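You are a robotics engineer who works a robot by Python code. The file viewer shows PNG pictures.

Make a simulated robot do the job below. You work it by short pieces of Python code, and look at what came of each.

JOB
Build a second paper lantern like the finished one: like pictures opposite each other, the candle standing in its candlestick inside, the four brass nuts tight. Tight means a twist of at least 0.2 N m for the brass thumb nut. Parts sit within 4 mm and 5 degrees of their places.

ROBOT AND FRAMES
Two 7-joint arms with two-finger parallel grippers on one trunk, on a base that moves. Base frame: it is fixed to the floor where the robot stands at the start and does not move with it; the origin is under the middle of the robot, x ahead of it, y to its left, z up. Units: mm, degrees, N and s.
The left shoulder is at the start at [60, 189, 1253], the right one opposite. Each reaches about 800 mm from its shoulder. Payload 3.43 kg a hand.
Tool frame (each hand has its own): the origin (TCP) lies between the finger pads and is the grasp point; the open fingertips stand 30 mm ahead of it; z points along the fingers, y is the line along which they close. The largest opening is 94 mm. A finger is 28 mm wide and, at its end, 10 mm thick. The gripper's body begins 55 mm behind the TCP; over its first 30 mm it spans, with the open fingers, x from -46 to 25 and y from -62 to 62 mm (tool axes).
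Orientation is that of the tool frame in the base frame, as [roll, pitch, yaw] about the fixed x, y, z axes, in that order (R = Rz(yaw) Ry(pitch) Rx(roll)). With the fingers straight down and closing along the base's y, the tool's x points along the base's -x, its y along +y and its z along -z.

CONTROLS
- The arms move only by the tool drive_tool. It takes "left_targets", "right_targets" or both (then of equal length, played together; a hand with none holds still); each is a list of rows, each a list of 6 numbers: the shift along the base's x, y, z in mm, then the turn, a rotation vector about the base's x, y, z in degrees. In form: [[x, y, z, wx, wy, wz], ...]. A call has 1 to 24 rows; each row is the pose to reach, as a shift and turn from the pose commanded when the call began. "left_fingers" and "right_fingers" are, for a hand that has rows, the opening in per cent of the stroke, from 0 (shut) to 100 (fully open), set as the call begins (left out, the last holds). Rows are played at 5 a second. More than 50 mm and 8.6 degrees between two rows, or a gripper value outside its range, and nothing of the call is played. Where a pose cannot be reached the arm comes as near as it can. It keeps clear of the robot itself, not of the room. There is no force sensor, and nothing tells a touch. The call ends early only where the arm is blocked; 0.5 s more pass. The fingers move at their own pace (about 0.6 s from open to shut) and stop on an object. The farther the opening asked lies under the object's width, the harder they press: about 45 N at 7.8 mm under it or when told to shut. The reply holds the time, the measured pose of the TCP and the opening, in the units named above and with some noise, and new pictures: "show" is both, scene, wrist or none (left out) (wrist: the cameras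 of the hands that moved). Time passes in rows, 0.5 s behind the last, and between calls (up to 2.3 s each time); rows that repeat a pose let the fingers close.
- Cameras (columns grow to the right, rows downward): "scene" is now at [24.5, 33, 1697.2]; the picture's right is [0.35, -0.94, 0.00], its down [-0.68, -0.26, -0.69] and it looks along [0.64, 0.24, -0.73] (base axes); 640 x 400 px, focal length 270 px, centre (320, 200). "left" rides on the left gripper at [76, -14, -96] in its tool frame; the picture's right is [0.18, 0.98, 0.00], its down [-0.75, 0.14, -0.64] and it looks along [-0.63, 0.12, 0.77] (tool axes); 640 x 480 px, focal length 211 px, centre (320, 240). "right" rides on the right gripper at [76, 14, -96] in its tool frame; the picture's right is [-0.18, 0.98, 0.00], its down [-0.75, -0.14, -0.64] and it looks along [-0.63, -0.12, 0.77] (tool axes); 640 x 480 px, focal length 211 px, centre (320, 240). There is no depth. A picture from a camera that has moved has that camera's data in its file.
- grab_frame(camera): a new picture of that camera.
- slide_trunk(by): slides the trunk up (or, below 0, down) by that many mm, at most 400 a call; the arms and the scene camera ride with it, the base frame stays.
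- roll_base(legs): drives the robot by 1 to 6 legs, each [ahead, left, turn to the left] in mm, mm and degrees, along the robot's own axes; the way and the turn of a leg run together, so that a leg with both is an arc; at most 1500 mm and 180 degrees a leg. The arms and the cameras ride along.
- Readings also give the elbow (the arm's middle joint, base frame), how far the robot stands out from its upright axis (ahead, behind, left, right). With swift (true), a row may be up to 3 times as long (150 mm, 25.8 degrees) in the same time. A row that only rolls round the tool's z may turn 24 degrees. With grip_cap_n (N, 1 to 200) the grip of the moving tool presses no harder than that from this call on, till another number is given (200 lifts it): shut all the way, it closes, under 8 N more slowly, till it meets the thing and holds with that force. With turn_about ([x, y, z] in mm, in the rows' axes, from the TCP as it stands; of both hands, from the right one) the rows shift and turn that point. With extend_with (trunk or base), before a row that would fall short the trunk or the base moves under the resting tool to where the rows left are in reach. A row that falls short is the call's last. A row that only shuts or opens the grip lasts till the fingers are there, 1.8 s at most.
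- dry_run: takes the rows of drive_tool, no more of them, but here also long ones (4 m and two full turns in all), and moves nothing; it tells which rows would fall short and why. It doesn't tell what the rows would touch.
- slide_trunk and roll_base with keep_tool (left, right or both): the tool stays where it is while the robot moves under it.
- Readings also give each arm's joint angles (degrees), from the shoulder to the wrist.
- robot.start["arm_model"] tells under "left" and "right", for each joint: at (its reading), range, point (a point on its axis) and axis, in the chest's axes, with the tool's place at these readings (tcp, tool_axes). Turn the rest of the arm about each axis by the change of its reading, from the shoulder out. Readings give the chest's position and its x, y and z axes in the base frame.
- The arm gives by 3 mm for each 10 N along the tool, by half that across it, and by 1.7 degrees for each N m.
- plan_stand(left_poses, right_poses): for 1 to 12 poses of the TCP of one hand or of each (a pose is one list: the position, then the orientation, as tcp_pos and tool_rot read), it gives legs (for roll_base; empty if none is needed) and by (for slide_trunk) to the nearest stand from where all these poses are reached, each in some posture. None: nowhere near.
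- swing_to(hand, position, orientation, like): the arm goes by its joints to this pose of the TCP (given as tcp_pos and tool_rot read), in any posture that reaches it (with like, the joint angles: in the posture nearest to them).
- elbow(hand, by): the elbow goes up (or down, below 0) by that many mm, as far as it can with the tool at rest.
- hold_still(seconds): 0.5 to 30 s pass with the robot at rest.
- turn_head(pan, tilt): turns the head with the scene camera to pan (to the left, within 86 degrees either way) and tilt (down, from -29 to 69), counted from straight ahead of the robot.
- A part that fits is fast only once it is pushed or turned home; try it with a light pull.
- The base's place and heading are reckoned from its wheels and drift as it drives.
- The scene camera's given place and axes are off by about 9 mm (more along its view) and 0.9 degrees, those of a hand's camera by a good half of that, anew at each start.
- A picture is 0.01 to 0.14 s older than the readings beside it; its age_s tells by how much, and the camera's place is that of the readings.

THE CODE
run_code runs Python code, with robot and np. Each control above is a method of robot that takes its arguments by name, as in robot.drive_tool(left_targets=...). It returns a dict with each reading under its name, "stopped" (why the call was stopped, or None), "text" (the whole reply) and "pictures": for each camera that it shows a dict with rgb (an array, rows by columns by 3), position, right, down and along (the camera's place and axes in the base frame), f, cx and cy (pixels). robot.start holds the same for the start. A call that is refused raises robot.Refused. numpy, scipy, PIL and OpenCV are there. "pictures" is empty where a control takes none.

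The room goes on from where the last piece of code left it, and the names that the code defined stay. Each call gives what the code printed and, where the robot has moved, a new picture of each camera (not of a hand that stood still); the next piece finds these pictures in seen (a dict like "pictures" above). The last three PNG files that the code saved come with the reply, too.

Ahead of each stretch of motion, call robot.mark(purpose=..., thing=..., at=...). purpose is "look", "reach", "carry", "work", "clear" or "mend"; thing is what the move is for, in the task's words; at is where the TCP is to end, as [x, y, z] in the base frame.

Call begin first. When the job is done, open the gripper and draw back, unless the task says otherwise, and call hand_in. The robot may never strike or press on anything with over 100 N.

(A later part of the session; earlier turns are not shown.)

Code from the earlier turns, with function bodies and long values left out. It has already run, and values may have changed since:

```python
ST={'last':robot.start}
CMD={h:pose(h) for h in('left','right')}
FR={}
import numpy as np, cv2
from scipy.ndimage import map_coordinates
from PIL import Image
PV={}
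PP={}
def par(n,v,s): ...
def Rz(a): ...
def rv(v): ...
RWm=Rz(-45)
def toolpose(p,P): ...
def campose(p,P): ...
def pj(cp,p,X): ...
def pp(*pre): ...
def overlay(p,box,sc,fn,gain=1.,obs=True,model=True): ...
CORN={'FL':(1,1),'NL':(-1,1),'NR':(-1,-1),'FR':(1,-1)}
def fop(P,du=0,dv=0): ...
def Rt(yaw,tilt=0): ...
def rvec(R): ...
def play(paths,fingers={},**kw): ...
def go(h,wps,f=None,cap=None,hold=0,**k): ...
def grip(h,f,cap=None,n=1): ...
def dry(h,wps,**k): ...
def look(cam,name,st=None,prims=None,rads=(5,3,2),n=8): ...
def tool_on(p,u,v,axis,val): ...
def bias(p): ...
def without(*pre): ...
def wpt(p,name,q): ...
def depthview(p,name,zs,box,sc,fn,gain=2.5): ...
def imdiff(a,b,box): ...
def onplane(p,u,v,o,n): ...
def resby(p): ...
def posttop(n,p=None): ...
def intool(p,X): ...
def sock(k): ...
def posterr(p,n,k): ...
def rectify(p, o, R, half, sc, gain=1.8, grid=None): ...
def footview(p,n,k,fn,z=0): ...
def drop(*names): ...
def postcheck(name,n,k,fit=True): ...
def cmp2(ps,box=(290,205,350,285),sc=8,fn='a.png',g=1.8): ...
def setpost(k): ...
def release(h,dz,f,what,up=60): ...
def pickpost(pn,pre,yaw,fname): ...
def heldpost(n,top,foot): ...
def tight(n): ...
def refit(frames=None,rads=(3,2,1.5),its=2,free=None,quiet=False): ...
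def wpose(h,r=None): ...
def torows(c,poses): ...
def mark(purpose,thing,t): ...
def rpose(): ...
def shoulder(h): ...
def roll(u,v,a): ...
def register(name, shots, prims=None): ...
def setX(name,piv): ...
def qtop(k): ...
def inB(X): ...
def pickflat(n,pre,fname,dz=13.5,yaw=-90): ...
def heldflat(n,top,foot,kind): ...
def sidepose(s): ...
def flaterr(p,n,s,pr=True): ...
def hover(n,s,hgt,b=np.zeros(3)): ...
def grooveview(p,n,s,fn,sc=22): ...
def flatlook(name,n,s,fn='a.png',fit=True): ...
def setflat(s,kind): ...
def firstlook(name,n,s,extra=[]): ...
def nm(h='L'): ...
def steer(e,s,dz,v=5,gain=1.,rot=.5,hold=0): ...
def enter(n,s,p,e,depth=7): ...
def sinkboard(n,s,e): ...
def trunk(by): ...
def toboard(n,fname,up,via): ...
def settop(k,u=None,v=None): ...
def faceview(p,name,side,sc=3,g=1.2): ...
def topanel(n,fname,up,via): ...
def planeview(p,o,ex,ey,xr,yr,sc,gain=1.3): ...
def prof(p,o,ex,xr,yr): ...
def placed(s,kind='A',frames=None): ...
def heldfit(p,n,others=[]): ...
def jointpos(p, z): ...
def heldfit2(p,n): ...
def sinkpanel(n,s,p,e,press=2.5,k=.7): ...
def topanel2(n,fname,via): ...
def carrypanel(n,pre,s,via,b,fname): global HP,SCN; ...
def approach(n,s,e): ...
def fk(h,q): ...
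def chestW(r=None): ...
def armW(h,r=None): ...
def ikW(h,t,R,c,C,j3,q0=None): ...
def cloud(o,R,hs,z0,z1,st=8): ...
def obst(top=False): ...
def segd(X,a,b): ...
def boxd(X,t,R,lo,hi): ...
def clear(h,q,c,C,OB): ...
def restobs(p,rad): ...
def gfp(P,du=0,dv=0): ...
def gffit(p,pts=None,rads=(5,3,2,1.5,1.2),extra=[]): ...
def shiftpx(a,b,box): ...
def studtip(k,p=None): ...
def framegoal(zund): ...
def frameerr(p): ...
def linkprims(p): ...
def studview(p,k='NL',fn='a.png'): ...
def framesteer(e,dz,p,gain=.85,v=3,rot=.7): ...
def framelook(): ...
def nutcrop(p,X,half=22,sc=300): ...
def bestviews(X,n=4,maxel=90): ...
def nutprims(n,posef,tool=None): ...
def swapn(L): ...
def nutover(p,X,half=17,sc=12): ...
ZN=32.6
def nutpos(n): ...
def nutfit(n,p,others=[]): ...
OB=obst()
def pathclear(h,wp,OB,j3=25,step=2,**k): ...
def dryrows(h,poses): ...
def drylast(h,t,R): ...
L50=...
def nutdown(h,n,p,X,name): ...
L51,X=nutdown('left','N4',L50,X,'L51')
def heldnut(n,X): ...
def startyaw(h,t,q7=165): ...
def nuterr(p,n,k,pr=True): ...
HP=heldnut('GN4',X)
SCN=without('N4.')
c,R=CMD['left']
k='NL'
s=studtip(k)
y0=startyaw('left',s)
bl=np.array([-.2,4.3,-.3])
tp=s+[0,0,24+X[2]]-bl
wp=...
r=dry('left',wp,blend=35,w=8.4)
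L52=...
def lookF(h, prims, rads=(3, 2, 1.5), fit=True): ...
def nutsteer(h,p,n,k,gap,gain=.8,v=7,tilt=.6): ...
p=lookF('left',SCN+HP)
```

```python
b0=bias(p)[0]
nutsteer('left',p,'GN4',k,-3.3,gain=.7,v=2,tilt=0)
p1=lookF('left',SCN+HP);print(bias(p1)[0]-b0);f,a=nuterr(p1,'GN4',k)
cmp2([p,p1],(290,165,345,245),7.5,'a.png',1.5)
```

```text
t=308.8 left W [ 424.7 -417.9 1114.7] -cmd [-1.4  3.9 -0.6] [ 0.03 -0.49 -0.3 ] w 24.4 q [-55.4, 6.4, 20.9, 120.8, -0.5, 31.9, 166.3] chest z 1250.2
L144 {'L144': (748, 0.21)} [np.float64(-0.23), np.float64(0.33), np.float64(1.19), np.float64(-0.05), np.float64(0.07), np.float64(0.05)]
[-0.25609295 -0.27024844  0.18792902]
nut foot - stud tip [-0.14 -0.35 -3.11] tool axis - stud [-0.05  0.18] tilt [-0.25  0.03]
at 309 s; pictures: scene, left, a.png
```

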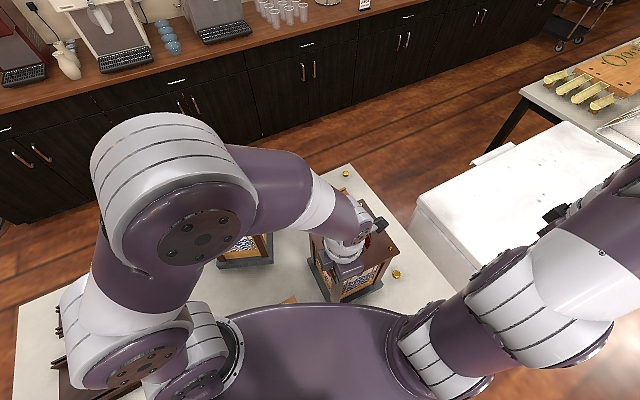

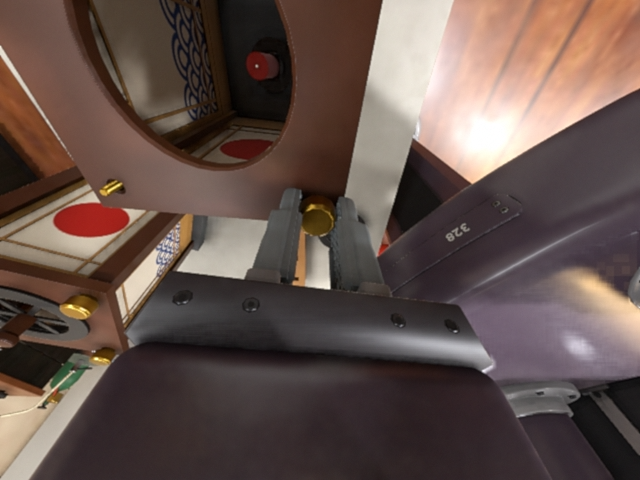

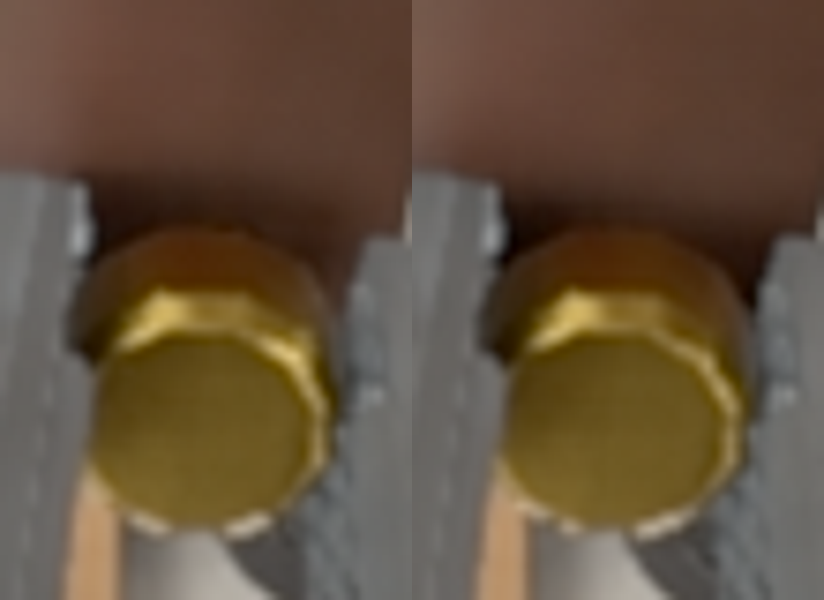

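```python
c,R=CMD['left'];go('left',[(c+[0,0,-4],R)],v=2,acc=3)
p2=lookF('left',SCN+HP);print(bias(p2)[0]-b0);f,a=nuterr(p2,'GN4',k)
cmp2([p1,p2],(290,165,345,245),7.5,'a.png',1.5)
```

```text
t=309.4 left W [ 424.6 -418.5 1114.7] -cmd [-1.4  3.3  3.4] [ 0.03 -0.49 -0.3 ] w 24.4 q [-55.4, 6.6, 20.8, 120.6, -0.5, 31.9, 166.2] chest z 1250.4
L145 {'L145': (741, 0.22)} [np.float64(-0.18), np.float64(0.85), np.float64(1.14), np.float64(-0.03), np.float64(0.07), np.float64(0.02)]
[-0.27930111 -0.38587608  4.13089302]
nut foot - stud tip [-0.17 -0.46 -3.17] tool axis - stud [-0.08  0.07] tilt [-0.24  0.02]
at 309 s; pictures: scene, a.png
```

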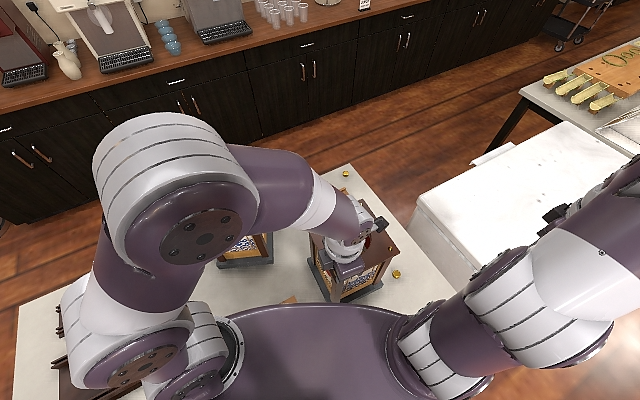

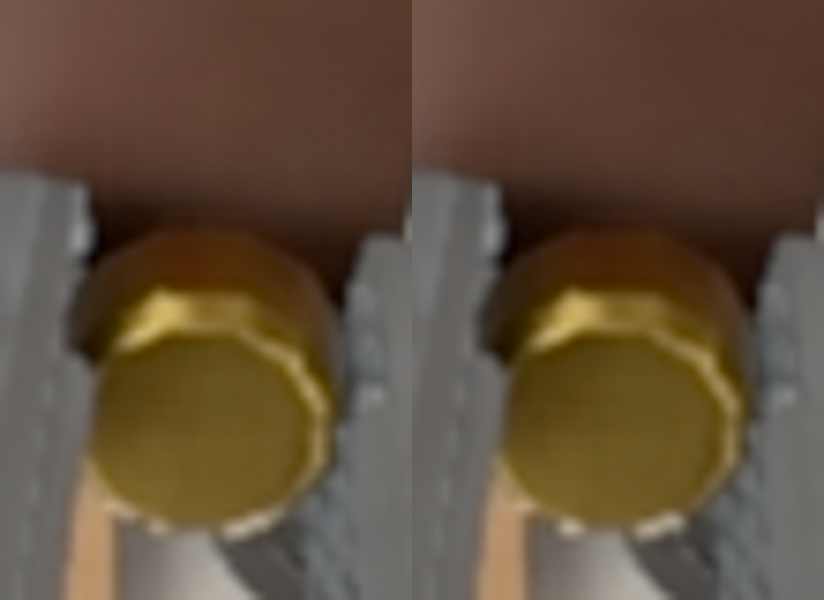

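```python
def rollposes(h,deg,step=23.8,ease=True):
    c,R=CMD[h];a=abs(deg);n=int(np.ceil(a/step-1e-6))
    if ease and a>40:
        n=int(np.ceil(a/step+.8));w=np.ones(n);w[0]=w[-1]=.6;s=np.cumsum(w)/w.sum()*a
    else: s=np.arange(1,n+1)*a/n
    return [(c,R@Rz(np.sign(deg)*x)) for x in s]      # + about the tool's z (down) is clockwise from above
def turn(h,deg,f=None,cap=None,pre=0,**k):
    P=[CMD[h]]*pre+rollposes(h,deg,**k);return play({h:P},{} if f is None else {h:f},**({} if cap is None else {'grip_cap_n':cap}))
def yawlag(p): return float(bias(p)[1][2])
def framecheck(p):
    sv={k:PV[k] for k in('F.u','F.v','F.a')};sp={k:PP[k] for k in sv}
    for k in sv: PP[k]=(PV[k],1.5)
    refit([p],rads=(2,1.5),free=lambda m:m in sv or m.startswith(p['name']+'.'),quiet=True);d={k:round(PV[k]-sv[k],2) for k in sv};return d,sv,sp
mark('work','brass thumb nut',studtip(k)+[0,0,22])
turn('left',110)
p3=lookF('left',SCN+HP);print(bias(p3)[0]-b0,'yaw lag',yawlag(p3));f,a=nuterr(p3,'GN4',k)
cmp2([p2,p3],(290,165,345,245),7.5,'a.png',1.5);_=overlay(p3,(100,0,540,300),2.9,'b.png',1.5)
```

```text
t=311.0 left W [ 424.3 -418.4 1115.6] -cmd [-1.8  3.4  4.3] [-0.37  0.02  0.1 ] w 24.4 q [-55.1, 6.0, 21.6, 120.4, 0.5, 31.6, 55.5] chest z 1250.2
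L146 {'L146': (1139, 0.25)} [np.float64(-0.5), np.float64(-0.03), np.float64(0.41), np.float64(0.04), np.float64(0.02), np.float64(0.06)]
[-0.36922655  0.11557508  3.6608873 ] yaw lag 0.16764794053756865
nut foot - stud tip [-0.85  0.7  -3.64] tool axis - stud [-0.38  0.45] tilt [0.18 0.27]
at 311 s; pictures: scene, left, a.png, b.png
```

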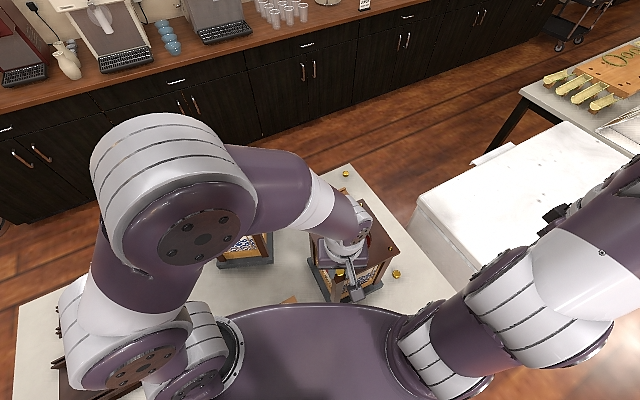

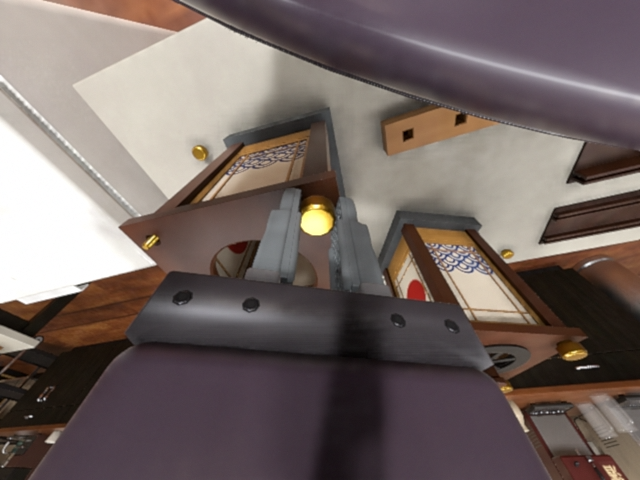

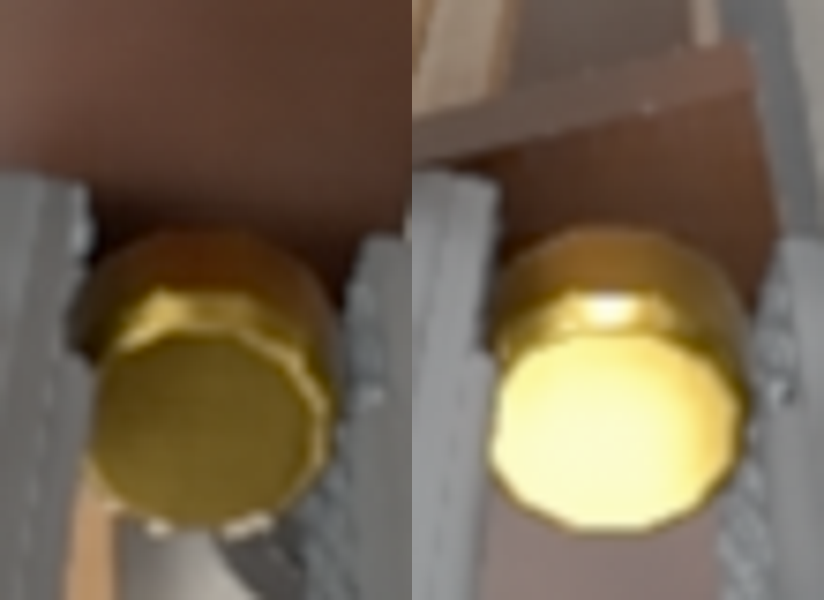

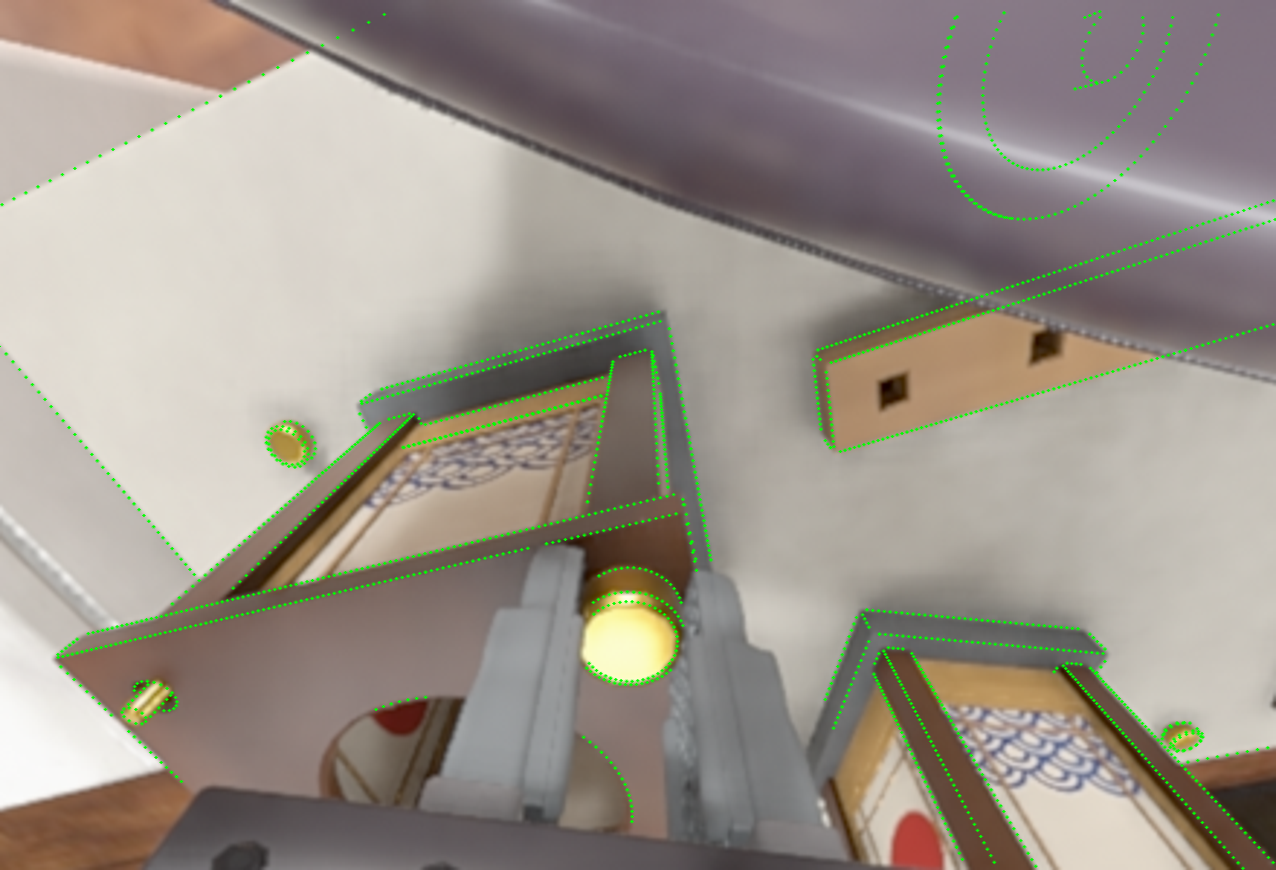

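```python
turn('left',222)
p4=lookF('left',SCN+HP);print(bias(p4)[0]-b0,'yaw lag',yawlag(p4));f,a=nuterr(p4,'GN4',k)
cmp2([p2,p4],(290,165,345,245),7.5,'a.png',1.5);_=overlay(p4,(100,0,540,300),2.9,'b.png',1.5)
```

```text
t=313.5 left W [ 425.3 -420.3 1114.6] -cmd [-0.8  1.5  3.3] [ 0.2  -0.52  0.1 ] w 24.4 q [-55.5, 5.9, 23.1, 119.2, -0.6, 31.9, -165.1] chest z 1250.8
L147 {'L147': (811, 0.19)} [np.float64(-0.55), np.float64(1.24), np.float64(0.68), np.float64(0.04), np.float64(0.14), np.float64(0.05)]
[-0.34600335 -0.5435353   3.43682562] yaw lag 0.22417123457444804
nut foot - stud tip [ 0.02 -0.44 -3.87] tool axis - stud [-0.16  0.05] tilt [-0.23 -0.28]
at 314 s; pictures: scene, left, a.png, b.png
```

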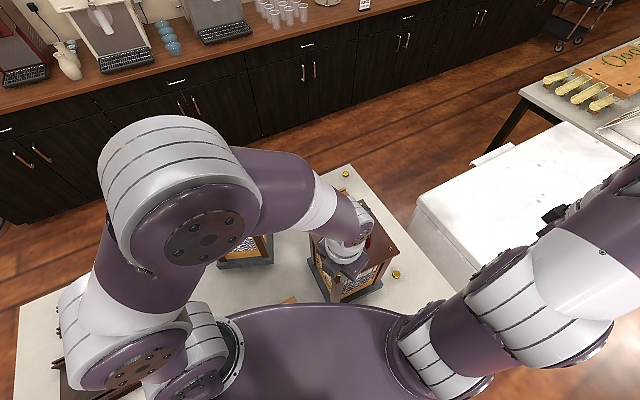

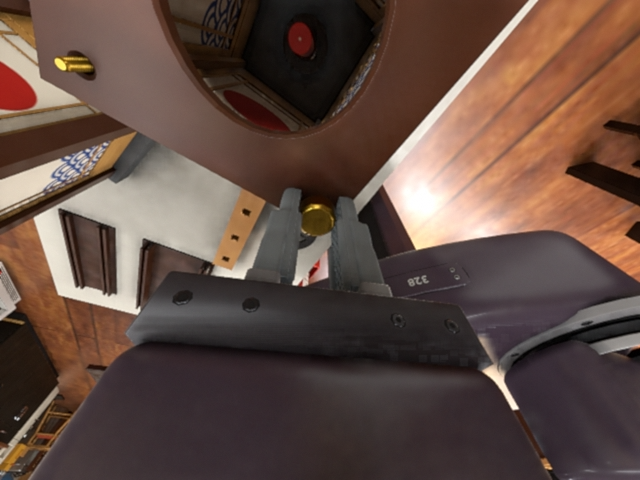

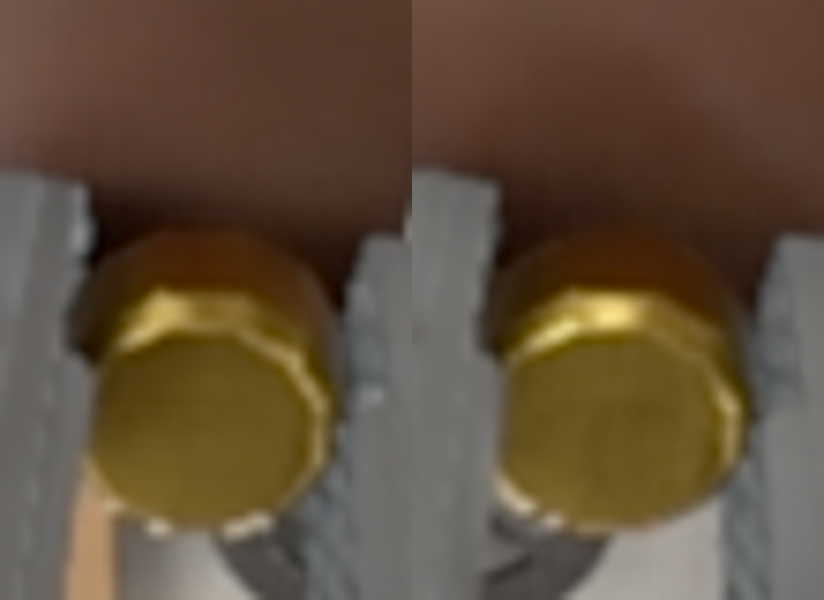

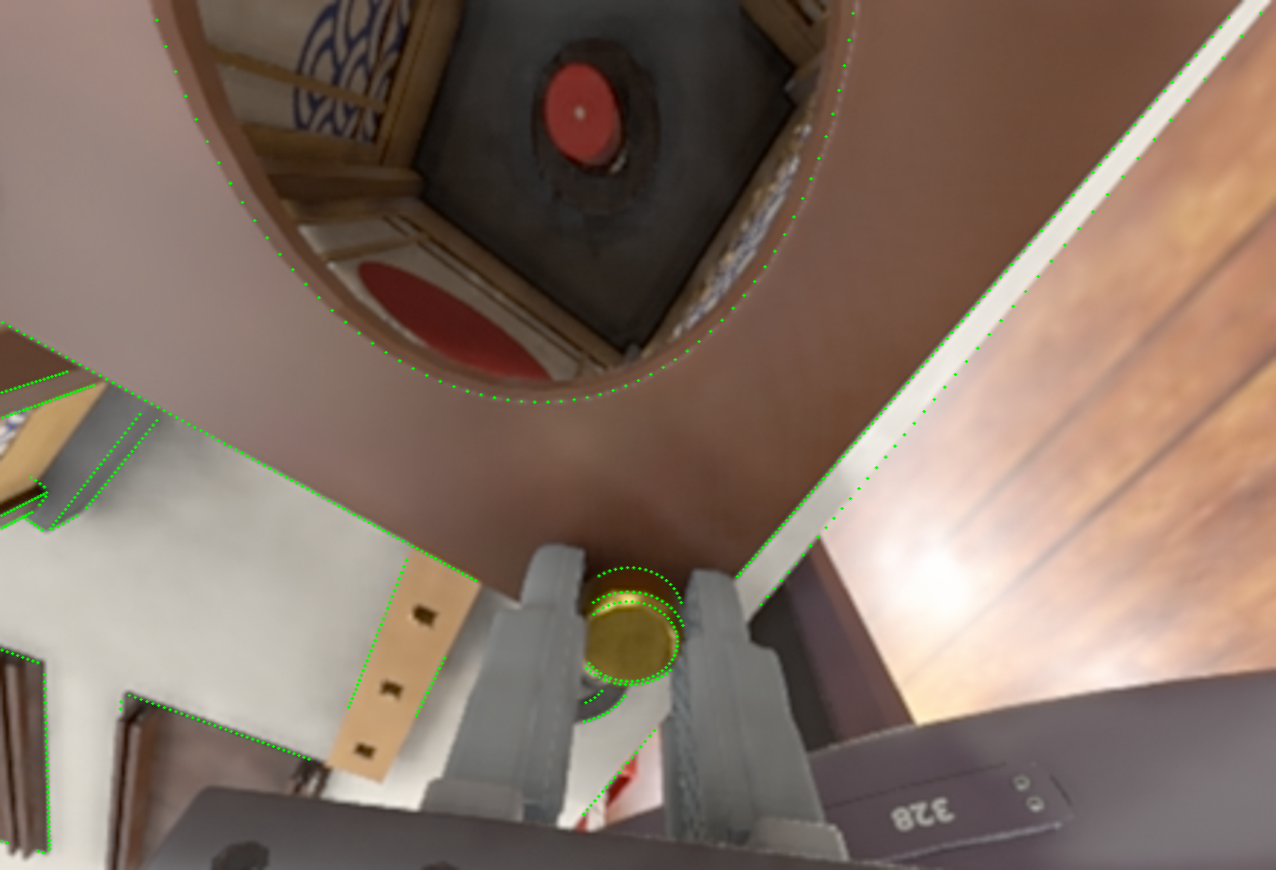

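```python
def worldnut(k,z):
    n='W'+k;a,b=CORN[k];par(n+'.du',0,.35);par(n+'.dv',0,.35);par(n+'.z',z,1.5)
    def f(P):
        o,R=fop(P,a*70+P[n+'.du'],b*70+P[n+'.dv']);return o+R[:,2]*(P['F.h']+P[n+'.z']),R
    o,R=fop(PV,a*70,b*70);d=(studtip(k)-o)@R;par(n+'.du',d[0],.35);par(n+'.dv',d[1],.35)
    return nutprims(n,f)
def nutgap(h,k,show=False):
    n='W'+k;p=lookF(h,SCN);PP[n+'.z']=(PV[n+'.z'],1.5)
    for q in('F.u','F.v'): PP[q]=(PV[q],.4)
    PP['F.a']=(PV['F.a'],.15)
    refit([p],rads=(2.5,2,1.5),free=lambda m:m in(n+'.z','F.u','F.v','F.a') or m.startswith(p['name']+'.'),quiet=True)
    o,R=fop(PV,CORN[k][0]*70+PV[n+'.du'],CORN[k][1]*70+PV[n+'.dv']);X=intool(p,o+R[:,2]*(PV['F.h']+PV[n+'.z']))
    print(f"gap {PV[n+'.z']:.2f} foot in tool",X,'frame',round(PV['F.u'],2),round(PV['F.v'],2),round(PV['F.a'],2),'yaw lag',round(yawlag(p),2),'w',ST['last'][h+'_width']);return p,X
import io,contextlib
def quiet(fn,*a,**k):
    with contextlib.redirect_stdout(io.StringIO()): return fn(*a,**k)
SCN=[x for x in SCN if x!='QNL.stud']+worldnut('NL',5.3)
turn('left',-330,f=32,pre=1)
p5,X=nutgap('left','NL');_=overlay(p5,(250,150,390,270),8,'a.png',1.5)
```

```text
t=317.7 left W [ 427.4 -418.9 1110.9] -cmd [ 1.3  2.9 -0.4] [-0.16 -0.35  0.1 ] w 32.2 q [-55.3, 5.3, 24.5, 119.0, -0.2, 31.0, 164.3] chest z 1251.2
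L148 {'L148': (606, 0.35)} [np.float64(-0.87), np.float64(1.16), np.float64(-0.3), np.float64(0.05), np.float64(0.23), np.float64(0.07)]
gap 4.70 foot in tool [ 0.36  0.14 28.07] frame 489.28 -493.34 -4.18 yaw lag 0.08 w 32.2
at 318 s; pictures: scene, left, a.png
```

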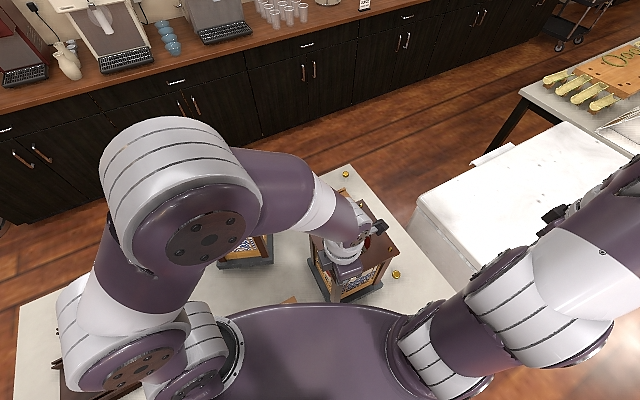

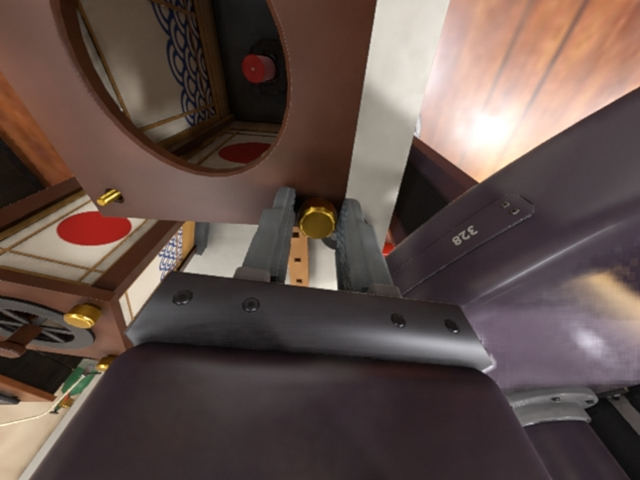

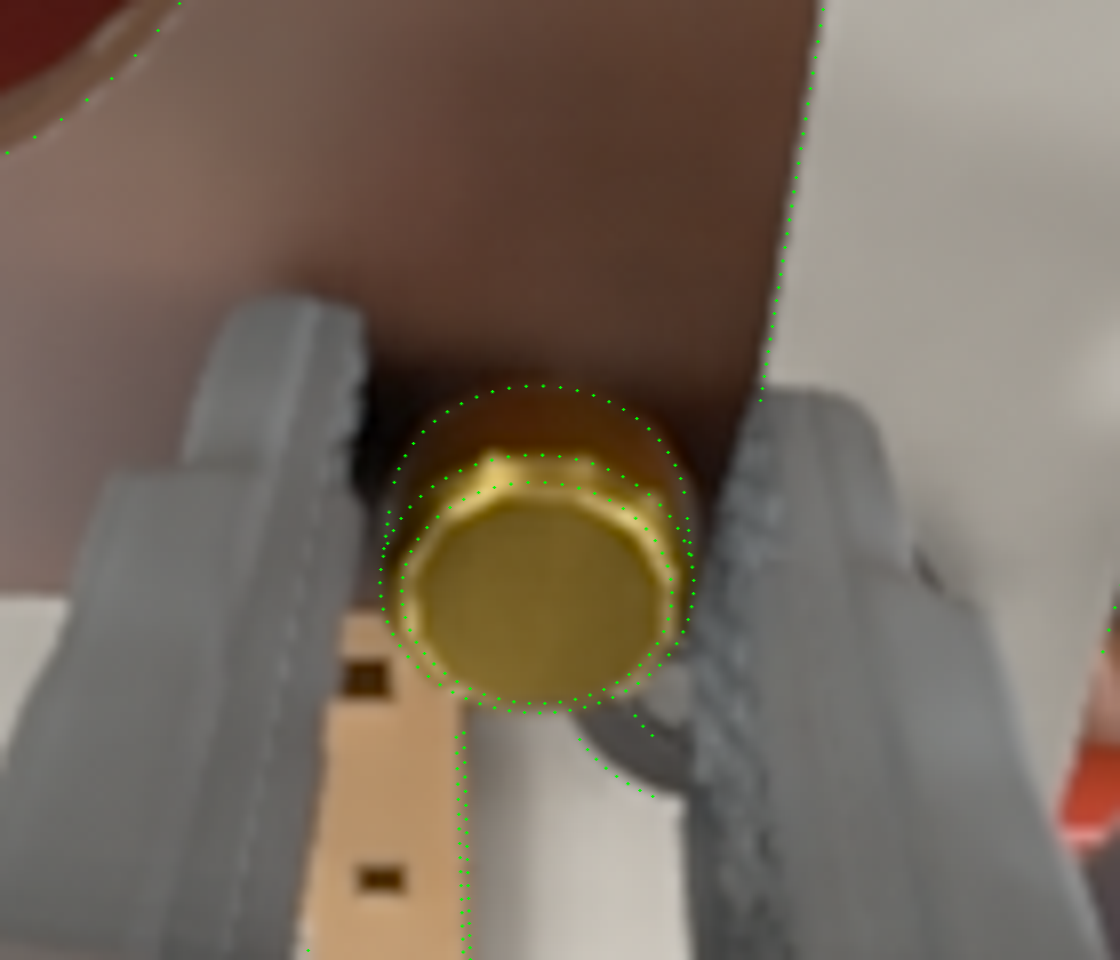

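```python
_=overlay(p5,(0,0,640,400),2,'a.png',1.5);print(resby(p5) if True else 0)
pr=look('right',nm(),prims=without('A','E','R','U'),rads=(3,2,1.5));drop(pr['name']);_=overlay(pr,(380,120,640,380),4.5,'b.png',1.5);print(resby(pr))
```

```text
L148 {'K.box': (38, 0.43), 'M.box': (11, 0.18), 'M.top': (120, 0.22), 'M.pNL': (25, 0.17), 'M.pNR': (82, 0.28), 'M.pFR': (54, 0.26), 'T.box': (42, 0.12), 'QFL.stud': (13, 0.35), 'F.box': (168, 0.11), 'F.hole': (78, 0.2), 'F.sFL': (10, 0.24), 'WNL.head': (41, 0.37), 'WNL.top': (35, 0.65)}
None
L149 {'L149': (933, 0.14)} [np.float64(-0.14), np.float64(-0.4), np.float64(0.97), np.float64(-0.01), np.float64(-0.03), np.float64(-0.04)]
L149 {'B.box': (117, 0.17), 'K.box': (64, 0.11), 'M.top': (55, 0.07), 'M.pFR': (24, 0.06), 'T.box': (71, 0.43), 'QFR.box': (44, 0.06), 'QFR.stud': (13, 0.41), 'QNR.box': (96, 0.09), 'QNR.stud': (16, 0.43), 'QFL.stud': (14, 0.3), 'QNL.box': (90, 0.07), 'ZEN.box': (30, 0.25), 'ZER.box': (18, 0.23), 'ZAN.box': (10, 0.57), 'ZAR.box': (8, 0.77), 'F.box': (153, 0.11), 'F.hole': (56, 0.23), 'F.sFL': (7, 0.41), 'F.sNR': (8, 0.27), 'N1.head': (18, 0.25), 'N1.top': (10, 0.57)}
None
at 318 s; pictures: a.png, b.png
```

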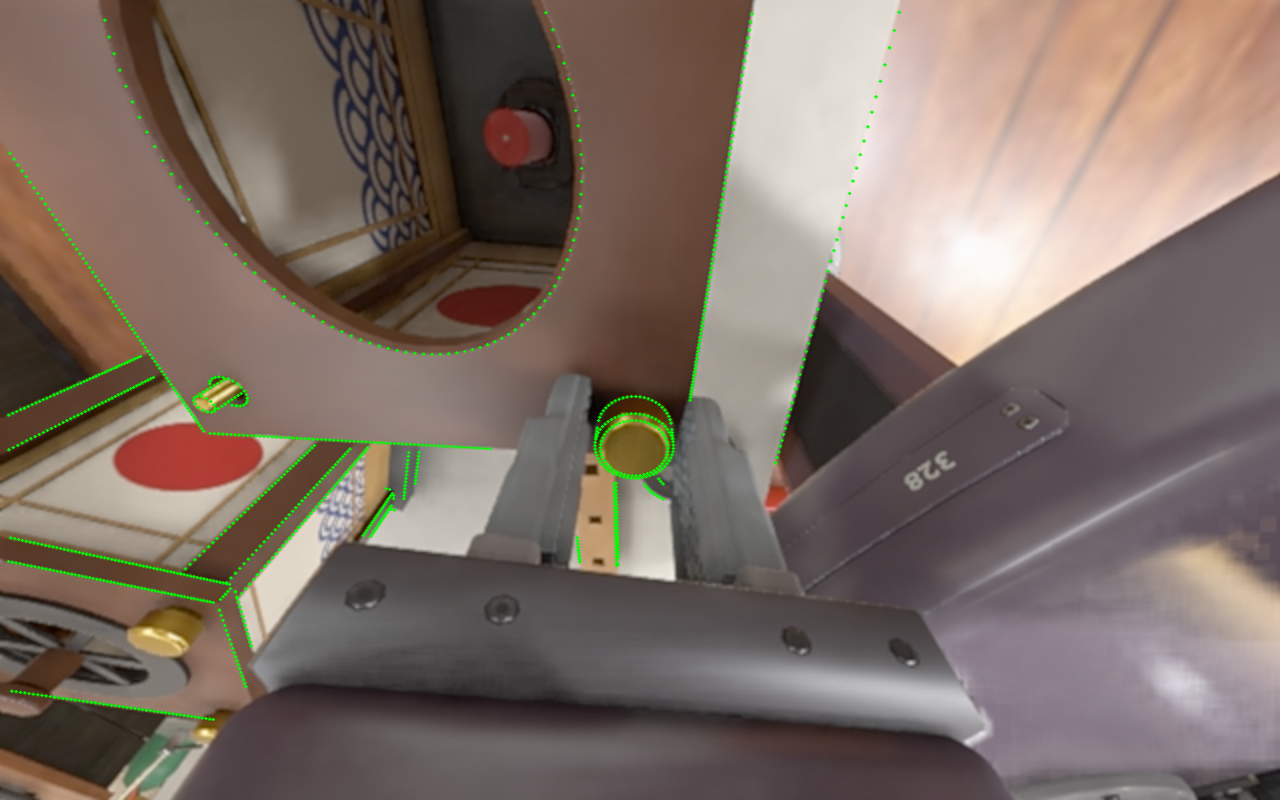

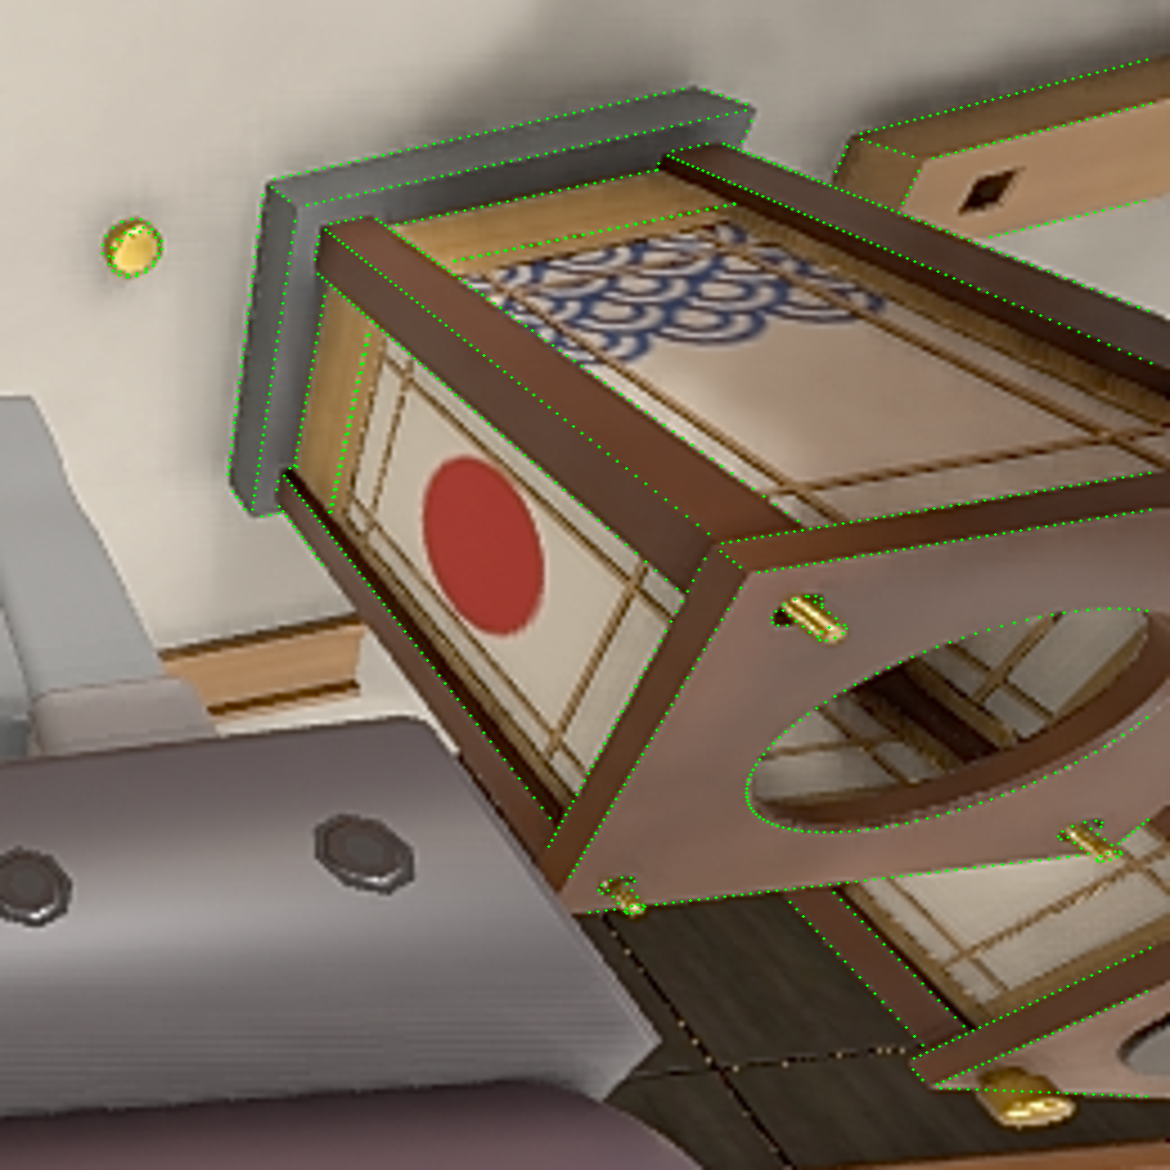

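```python
def endlag(h):
    p=quiet(lookF,h,SCN+[]);return p,yawlag(p)
def stroke(h,k,deg=330,ask=21.5):
    quiet(turn,h,deg,f=ask,pre=1);w=ST['last'][h+'_width'];pe,lag=endlag(h);print(f"t={ST['last']['time_s']} end: lag {lag:.2f} w {w} q7 {ST['last'][h+'_joint angles'][6]}",end=' | ');return pe,lag
def rewind(h,k,deg=330):
    quiet(turn,h,-deg,f=32,pre=1)
    buf=io.StringIO()
    with contextlib.redirect_stdout(buf): p,X=nutgap(h,k)
    print(buf.getvalue().splitlines()[-1]);return p,X
for i in range(3):
    pe,lag=stroke('left','NL');p6,X=rewind('left','NL')
    if np.hypot(*X[:2])>1.3 or lag>.5 or PV['WNL.z']<1.3: break
cmp2([p5,pe,p6],(290,165,345,250),7.5,'a.png',1.5)
```

```text
t=321.6 end: lag 0.09 w 25.0 q7 -165.4 | gap 4.22 foot in tool [ 0.84  0.73 29.23] frame 489.05 -493.24 -4.19 yaw lag 0.35 w 32.0
t=329.6 end: lag 0.09 w 25.2 q7 -165.6 | gap 3.81 foot in tool [-0.03 -0.05 28.66] frame 489.29 -493.27 -4.45 yaw lag 0.35 w 32.4
t=337.6 end: lag 0.24 w 24.7 q7 -165.4 | gap 3.12 foot in tool [ 0.45 -1.07 29.66] frame 489.5 -492.94 -4.53 yaw lag 0.14 w 31.7
at 341 s; pictures: scene, a.png
```

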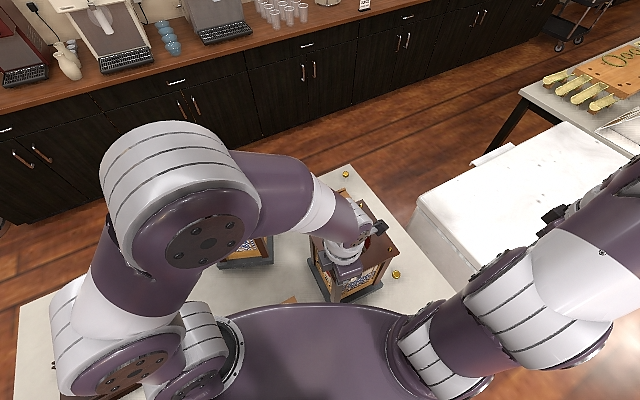

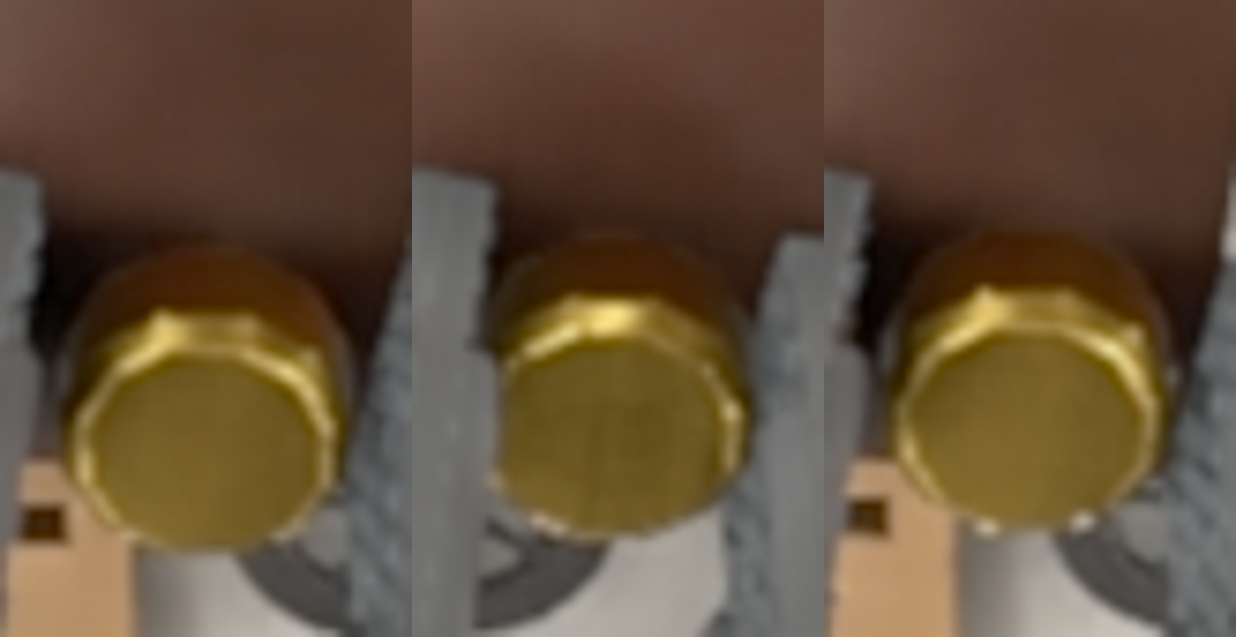

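```python
hist=[p6]
for i in range(2):
    pe,lag=stroke('left','NL');hist.append(pe)
    if lag>.45: break
    p6,X=rewind('left','NL');hist.append(p6)
cmp2(hist[-3:],(290,165,345,250),7.5,'a.png',1.5)
```

```text
t=345.2 end: lag 0.31 w 24.8 q7 -166.1 | gap 2.38 foot in tool [-0.35 -0.34 30.91] frame 489.4 -492.67 -4.52 yaw lag 0.44 w 32.1
t=352.7 end: lag 0.13 w 25.0 q7 -166.1 | gap 2.36 foot in tool [ 0.36 -0.4  31.21] frame 489.33 -492.65 -4.59 yaw lag 0.19 w 31.9
at 357 s; pictures: scene, a.png
```

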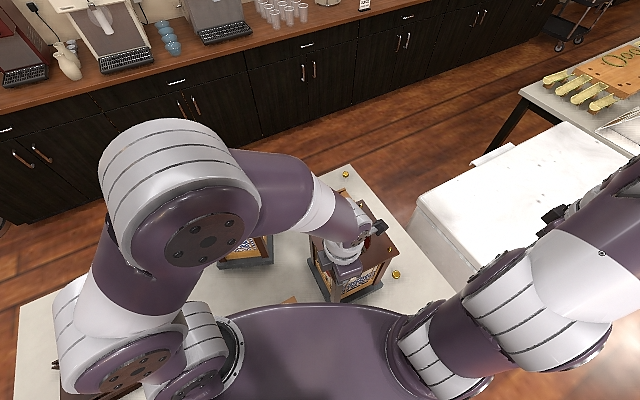

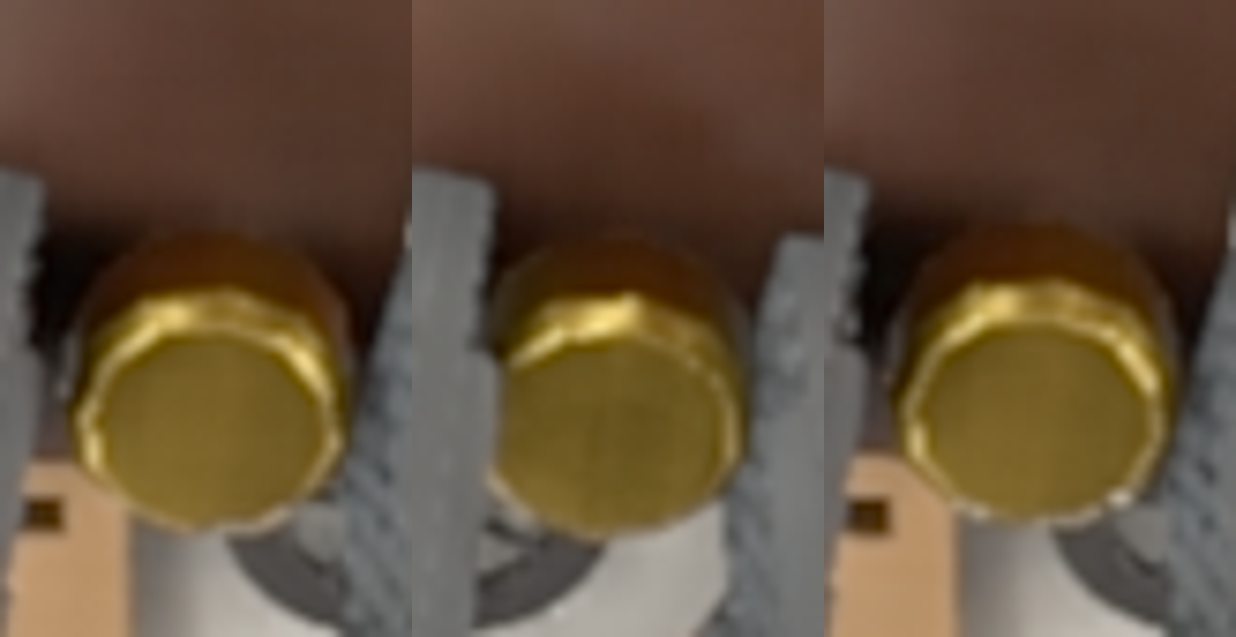

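```python
def nutphase(p,X0,show=False):
    # X0: top centre in tool; returns centre, radius and the 12-gon's corner angle (tool frame, mod 30) from the top face's rim
    t,R=toolpose(p,PV);cp=campose(p,PV);c=np.array(X0[:2],float);th=np.radians(np.arange(0,360,2.));rs=np.arange(8.6,12.2,.05);img=p['img']
    for it in range(3):
        Q=np.stack([c[0]+np.outer(np.cos(th),rs),c[1]+np.outer(np.sin(th),rs),np.full((len(th),len(rs)),X0[2])],-1);uv,_=pj(cp,p,t+Q.reshape(-1,3)@R.T);uv-=.5
        I=np.stack([map_coordinates(img[...,ch],[uv[:,1],uv[:,0]],order=3).reshape(len(th),-1) for ch in range(3)],-1)
        g=np.linalg.norm(I[:,8:]-I[:,:-8],axis=2);rr=rs[4:-4];pk=(g[:,1:-1]>=g[:,2:])&(g[:,1:-1]>g[:,:-2])&(g[:,1:-1]>.4*g.max(1,keepdims=True))
        ok=pk.any(1);r=rr[1:-1][pk.argmax(1)];w=np.clip(g.max(1)/30,0,1)*ok
        A=np.stack([th*0+1,np.cos(th),np.sin(th),np.cos(12*th),np.sin(12*th)],1)
        for j in range(5):
            x=np.linalg.lstsq(A*w[:,None],r*w,rcond=None)[0];res=r-A@x;w=np.clip(g.max(1)/30,0,1)*ok/np.sqrt(1+(res/.2)**2)
        c+=x[1:3]
    return c.round(2),round(x[0],2),round(np.degrees(np.arctan2(x[4],x[3]))/12%30,1),round(np.hypot(x[3],x[4]),2)
names=[n for n in FR if n[0]=='L' and n[1:].isdigit() and int(n[1:])>=143 and FR[n]['cam']=='left']
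for n in names:
    p=FR[n];t,R=toolpose(p,PV);print(n,p['read']['time_s'],'w',p['w'],'tcp',t.round(2),'yaw',round(np.degrees(np.arctan2(-R[1,0],-R[0,0])),2),nutphase(p,[0,0,15.]))
def topview(p,z=15.,half=15,sc=8):
    t,R=toolpose(p,PV);return planeview(p,t+R[:,2]*z,R[:,1],R[:,0],(-half,half),(-half,half),sc,gain=1.4)[:240,:240]
ims=[topview(FR[n]) for n in names[2:]];ims+=[ims[0]*0]*(-len(ims)%5);Image.fromarray(np.vstack([np.hstack(ims[i:i+5]) for i in range(0,len(ims),5)])).save('a.png')
```

```text
L143 307.9 w 24.4 tcp [ 425.76 -417.5  1121.3 ] yaw 80.62 (array([-0.09, -0.22]), np.float64(10.13), np.float64(5.5), np.float64(0.12))
L144 308.8 w 24.4 tcp [ 425.12 -417.88 1115.9 ] yaw 80.62 (array([-0.21, -0.18]), np.float64(10.07), np.float64(5.3), np.float64(0.12))
L145 309.4 w 24.4 tcp [ 425.09 -418.   1115.84] yaw 80.59 (array([-0.16, -0.2 ]), np.float64(10.06), np.float64(4.5), np.float64(0.14))
L146 311.0 w 24.4 tcp [ 425.   -417.5  1115.37] yaw -28.96 (array([-0.24, -0.06]), np.float64(10.36), np.float64(6.2), np.float64(0.13))
L147 313.5 w 24.4 tcp [ 425.03 -418.16 1115.15] yaw 109.1 (array([-0.2 , -0.35]), np.float64(10.2), np.float64(6.1), np.float64(0.08))
L148 317.7 w 32.2 tcp [ 425.57 -418.02 1111.35] yaw 78.96 (array([-2.31,  0.8 ]), np.float64(10.25), np.float64(5.7), np.float64(0.13))
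L150 321.6 w 25.0 tcp [ 425.25 -417.74 1110.77] yaw 108.96 (array([-1.89, -0.12]), np.float64(10.46), np.float64(5.1), np.float64(0.12))
L151 325.6 w 32.0 tcp [ 425.87 -417.63 1112.04] yaw 79.22 (array([-0.69,  1.08]), np.float64(10.15), np.float64(5.2), np.float64(0.11))
L152 329.6 w 25.2 tcp [ 426.93 -417.09 1109.72] yaw 108.97 (array([-1.18, -0.06]), np.float64(10.48), np.float64(5.9), np.float64(0.13))
L153 333.6 w 32.4 tcp [ 425.63 -418.17 1111.05] yaw 79.23 (array([-1.25,  1.26]), np.float64(10.2), np.float64(5.0), np.float64(0.13))
L154 337.6 w 24.7 tcp [ 425.07 -418.27 1111.25] yaw 109.11 (array([-0.85, -0.25]), np.float64(10.33), np.float64(5.9), np.float64(0.16))
L155 341.5 w 31.7 tcp [ 425.11 -417.13 1111.36] yaw 79.01 (array([0.14, 0.14]), np.float64(10.09), np.float64(5.3), np.float64(0.12))
L156 345.2 w 24.8 tcp [ 425.68 -418.04 1111.4 ] yaw 109.18 (array([-1.48, -0.32]), np.float64(10.45), np.float64(24.5), np.float64(0.2))
L157 349.1 w 32.1 tcp [ 425.52 -417.79 1111.87] yaw 79.31 (array([0.11, 0.77]), np.float64(10.01), np.float64(27.1), np.float64(0.12))
L158 352.7 w 25.0 tcp [ 425.52 -417.17 1111.13] yaw 109.01 (array([-1.02, -0.16]), np.float64(10.45), np.float64(26.6), np.float64(0.03))
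L159 356.6 w 31.9 tcp [ 425.61 -416.89 1112.16] yaw 79.06 (array([1.02, 0.64]), np.float64(10.01), np.float64(27.5), np.float64(0.14))
at 357 s; pictures: a.png
```

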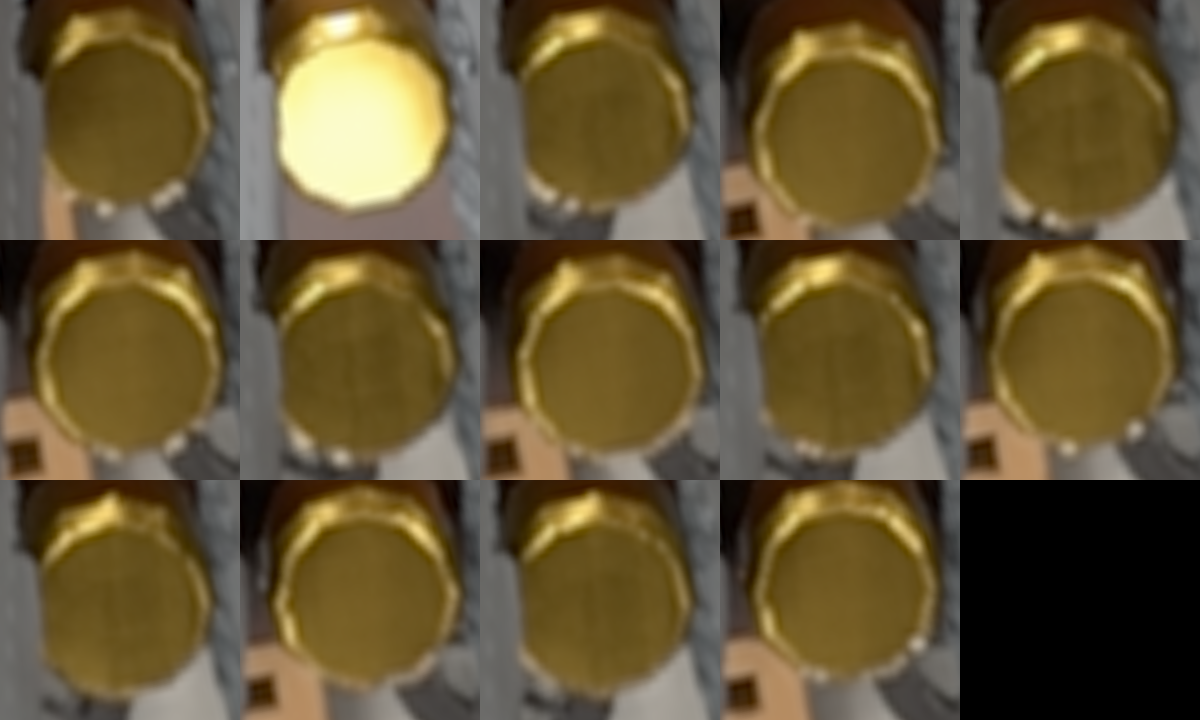

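```python
def nutstate(h,tag=''):
    p=quiet(lookF,h,SCN);t,R=toolpose(p,PV);yaw=np.degrees(np.arctan2(-R[1,0],-R[0,0]));c_,r_,ph,am=nutphase(p,[0,0,15.])
    rd=np.mean([rvec(RWm.T@ST['X'][0].T@wpose(h)[1]@CMD[h][1].T@ST['X'][0]@RWm)[2]])
    print(f"{tag} t={ST['last']['time_s']} w={ST['last'][h+'_width']} lag {yawlag(p):.2f} (read {rd:.2f}) yaw {yaw:.2f} corner in tool {ph} (amp {am}) in world {(yaw-ph)%30:.1f} centre {c_} tcp {t.round(2)} q7 {ST['last'][h+'_joint angles'][6]}");return p
pa=nutstate('left','before')
quiet(turn,'left',45,f=0,pre=1,step=15.1,ease=False)
pb=nutstate('left','after')
Image.fromarray(np.hstack([topview(pa),topview(pb)])).resize((960,480),Image.BICUBIC).save('a.png')
```

```text
before t=356.6 w=31.9 lag 0.19 (read 0.20) yaw 79.07 corner in tool 27.4 (amp 0.14) in world 21.7 centre [1.02 0.64] tcp [ 425.59 -416.91 1112.14] q7 164.3
after t=358.1 w=25.0 lag 0.66 (read 0.70) yaw 34.54 corner in tool 21.1 (amp 0.1) in world 13.4 centre [ 0.84 -0.18] tcp [ 426.06 -417.51 1112.13] q7 119.2
at 358 s; pictures: scene, left, a.png
```

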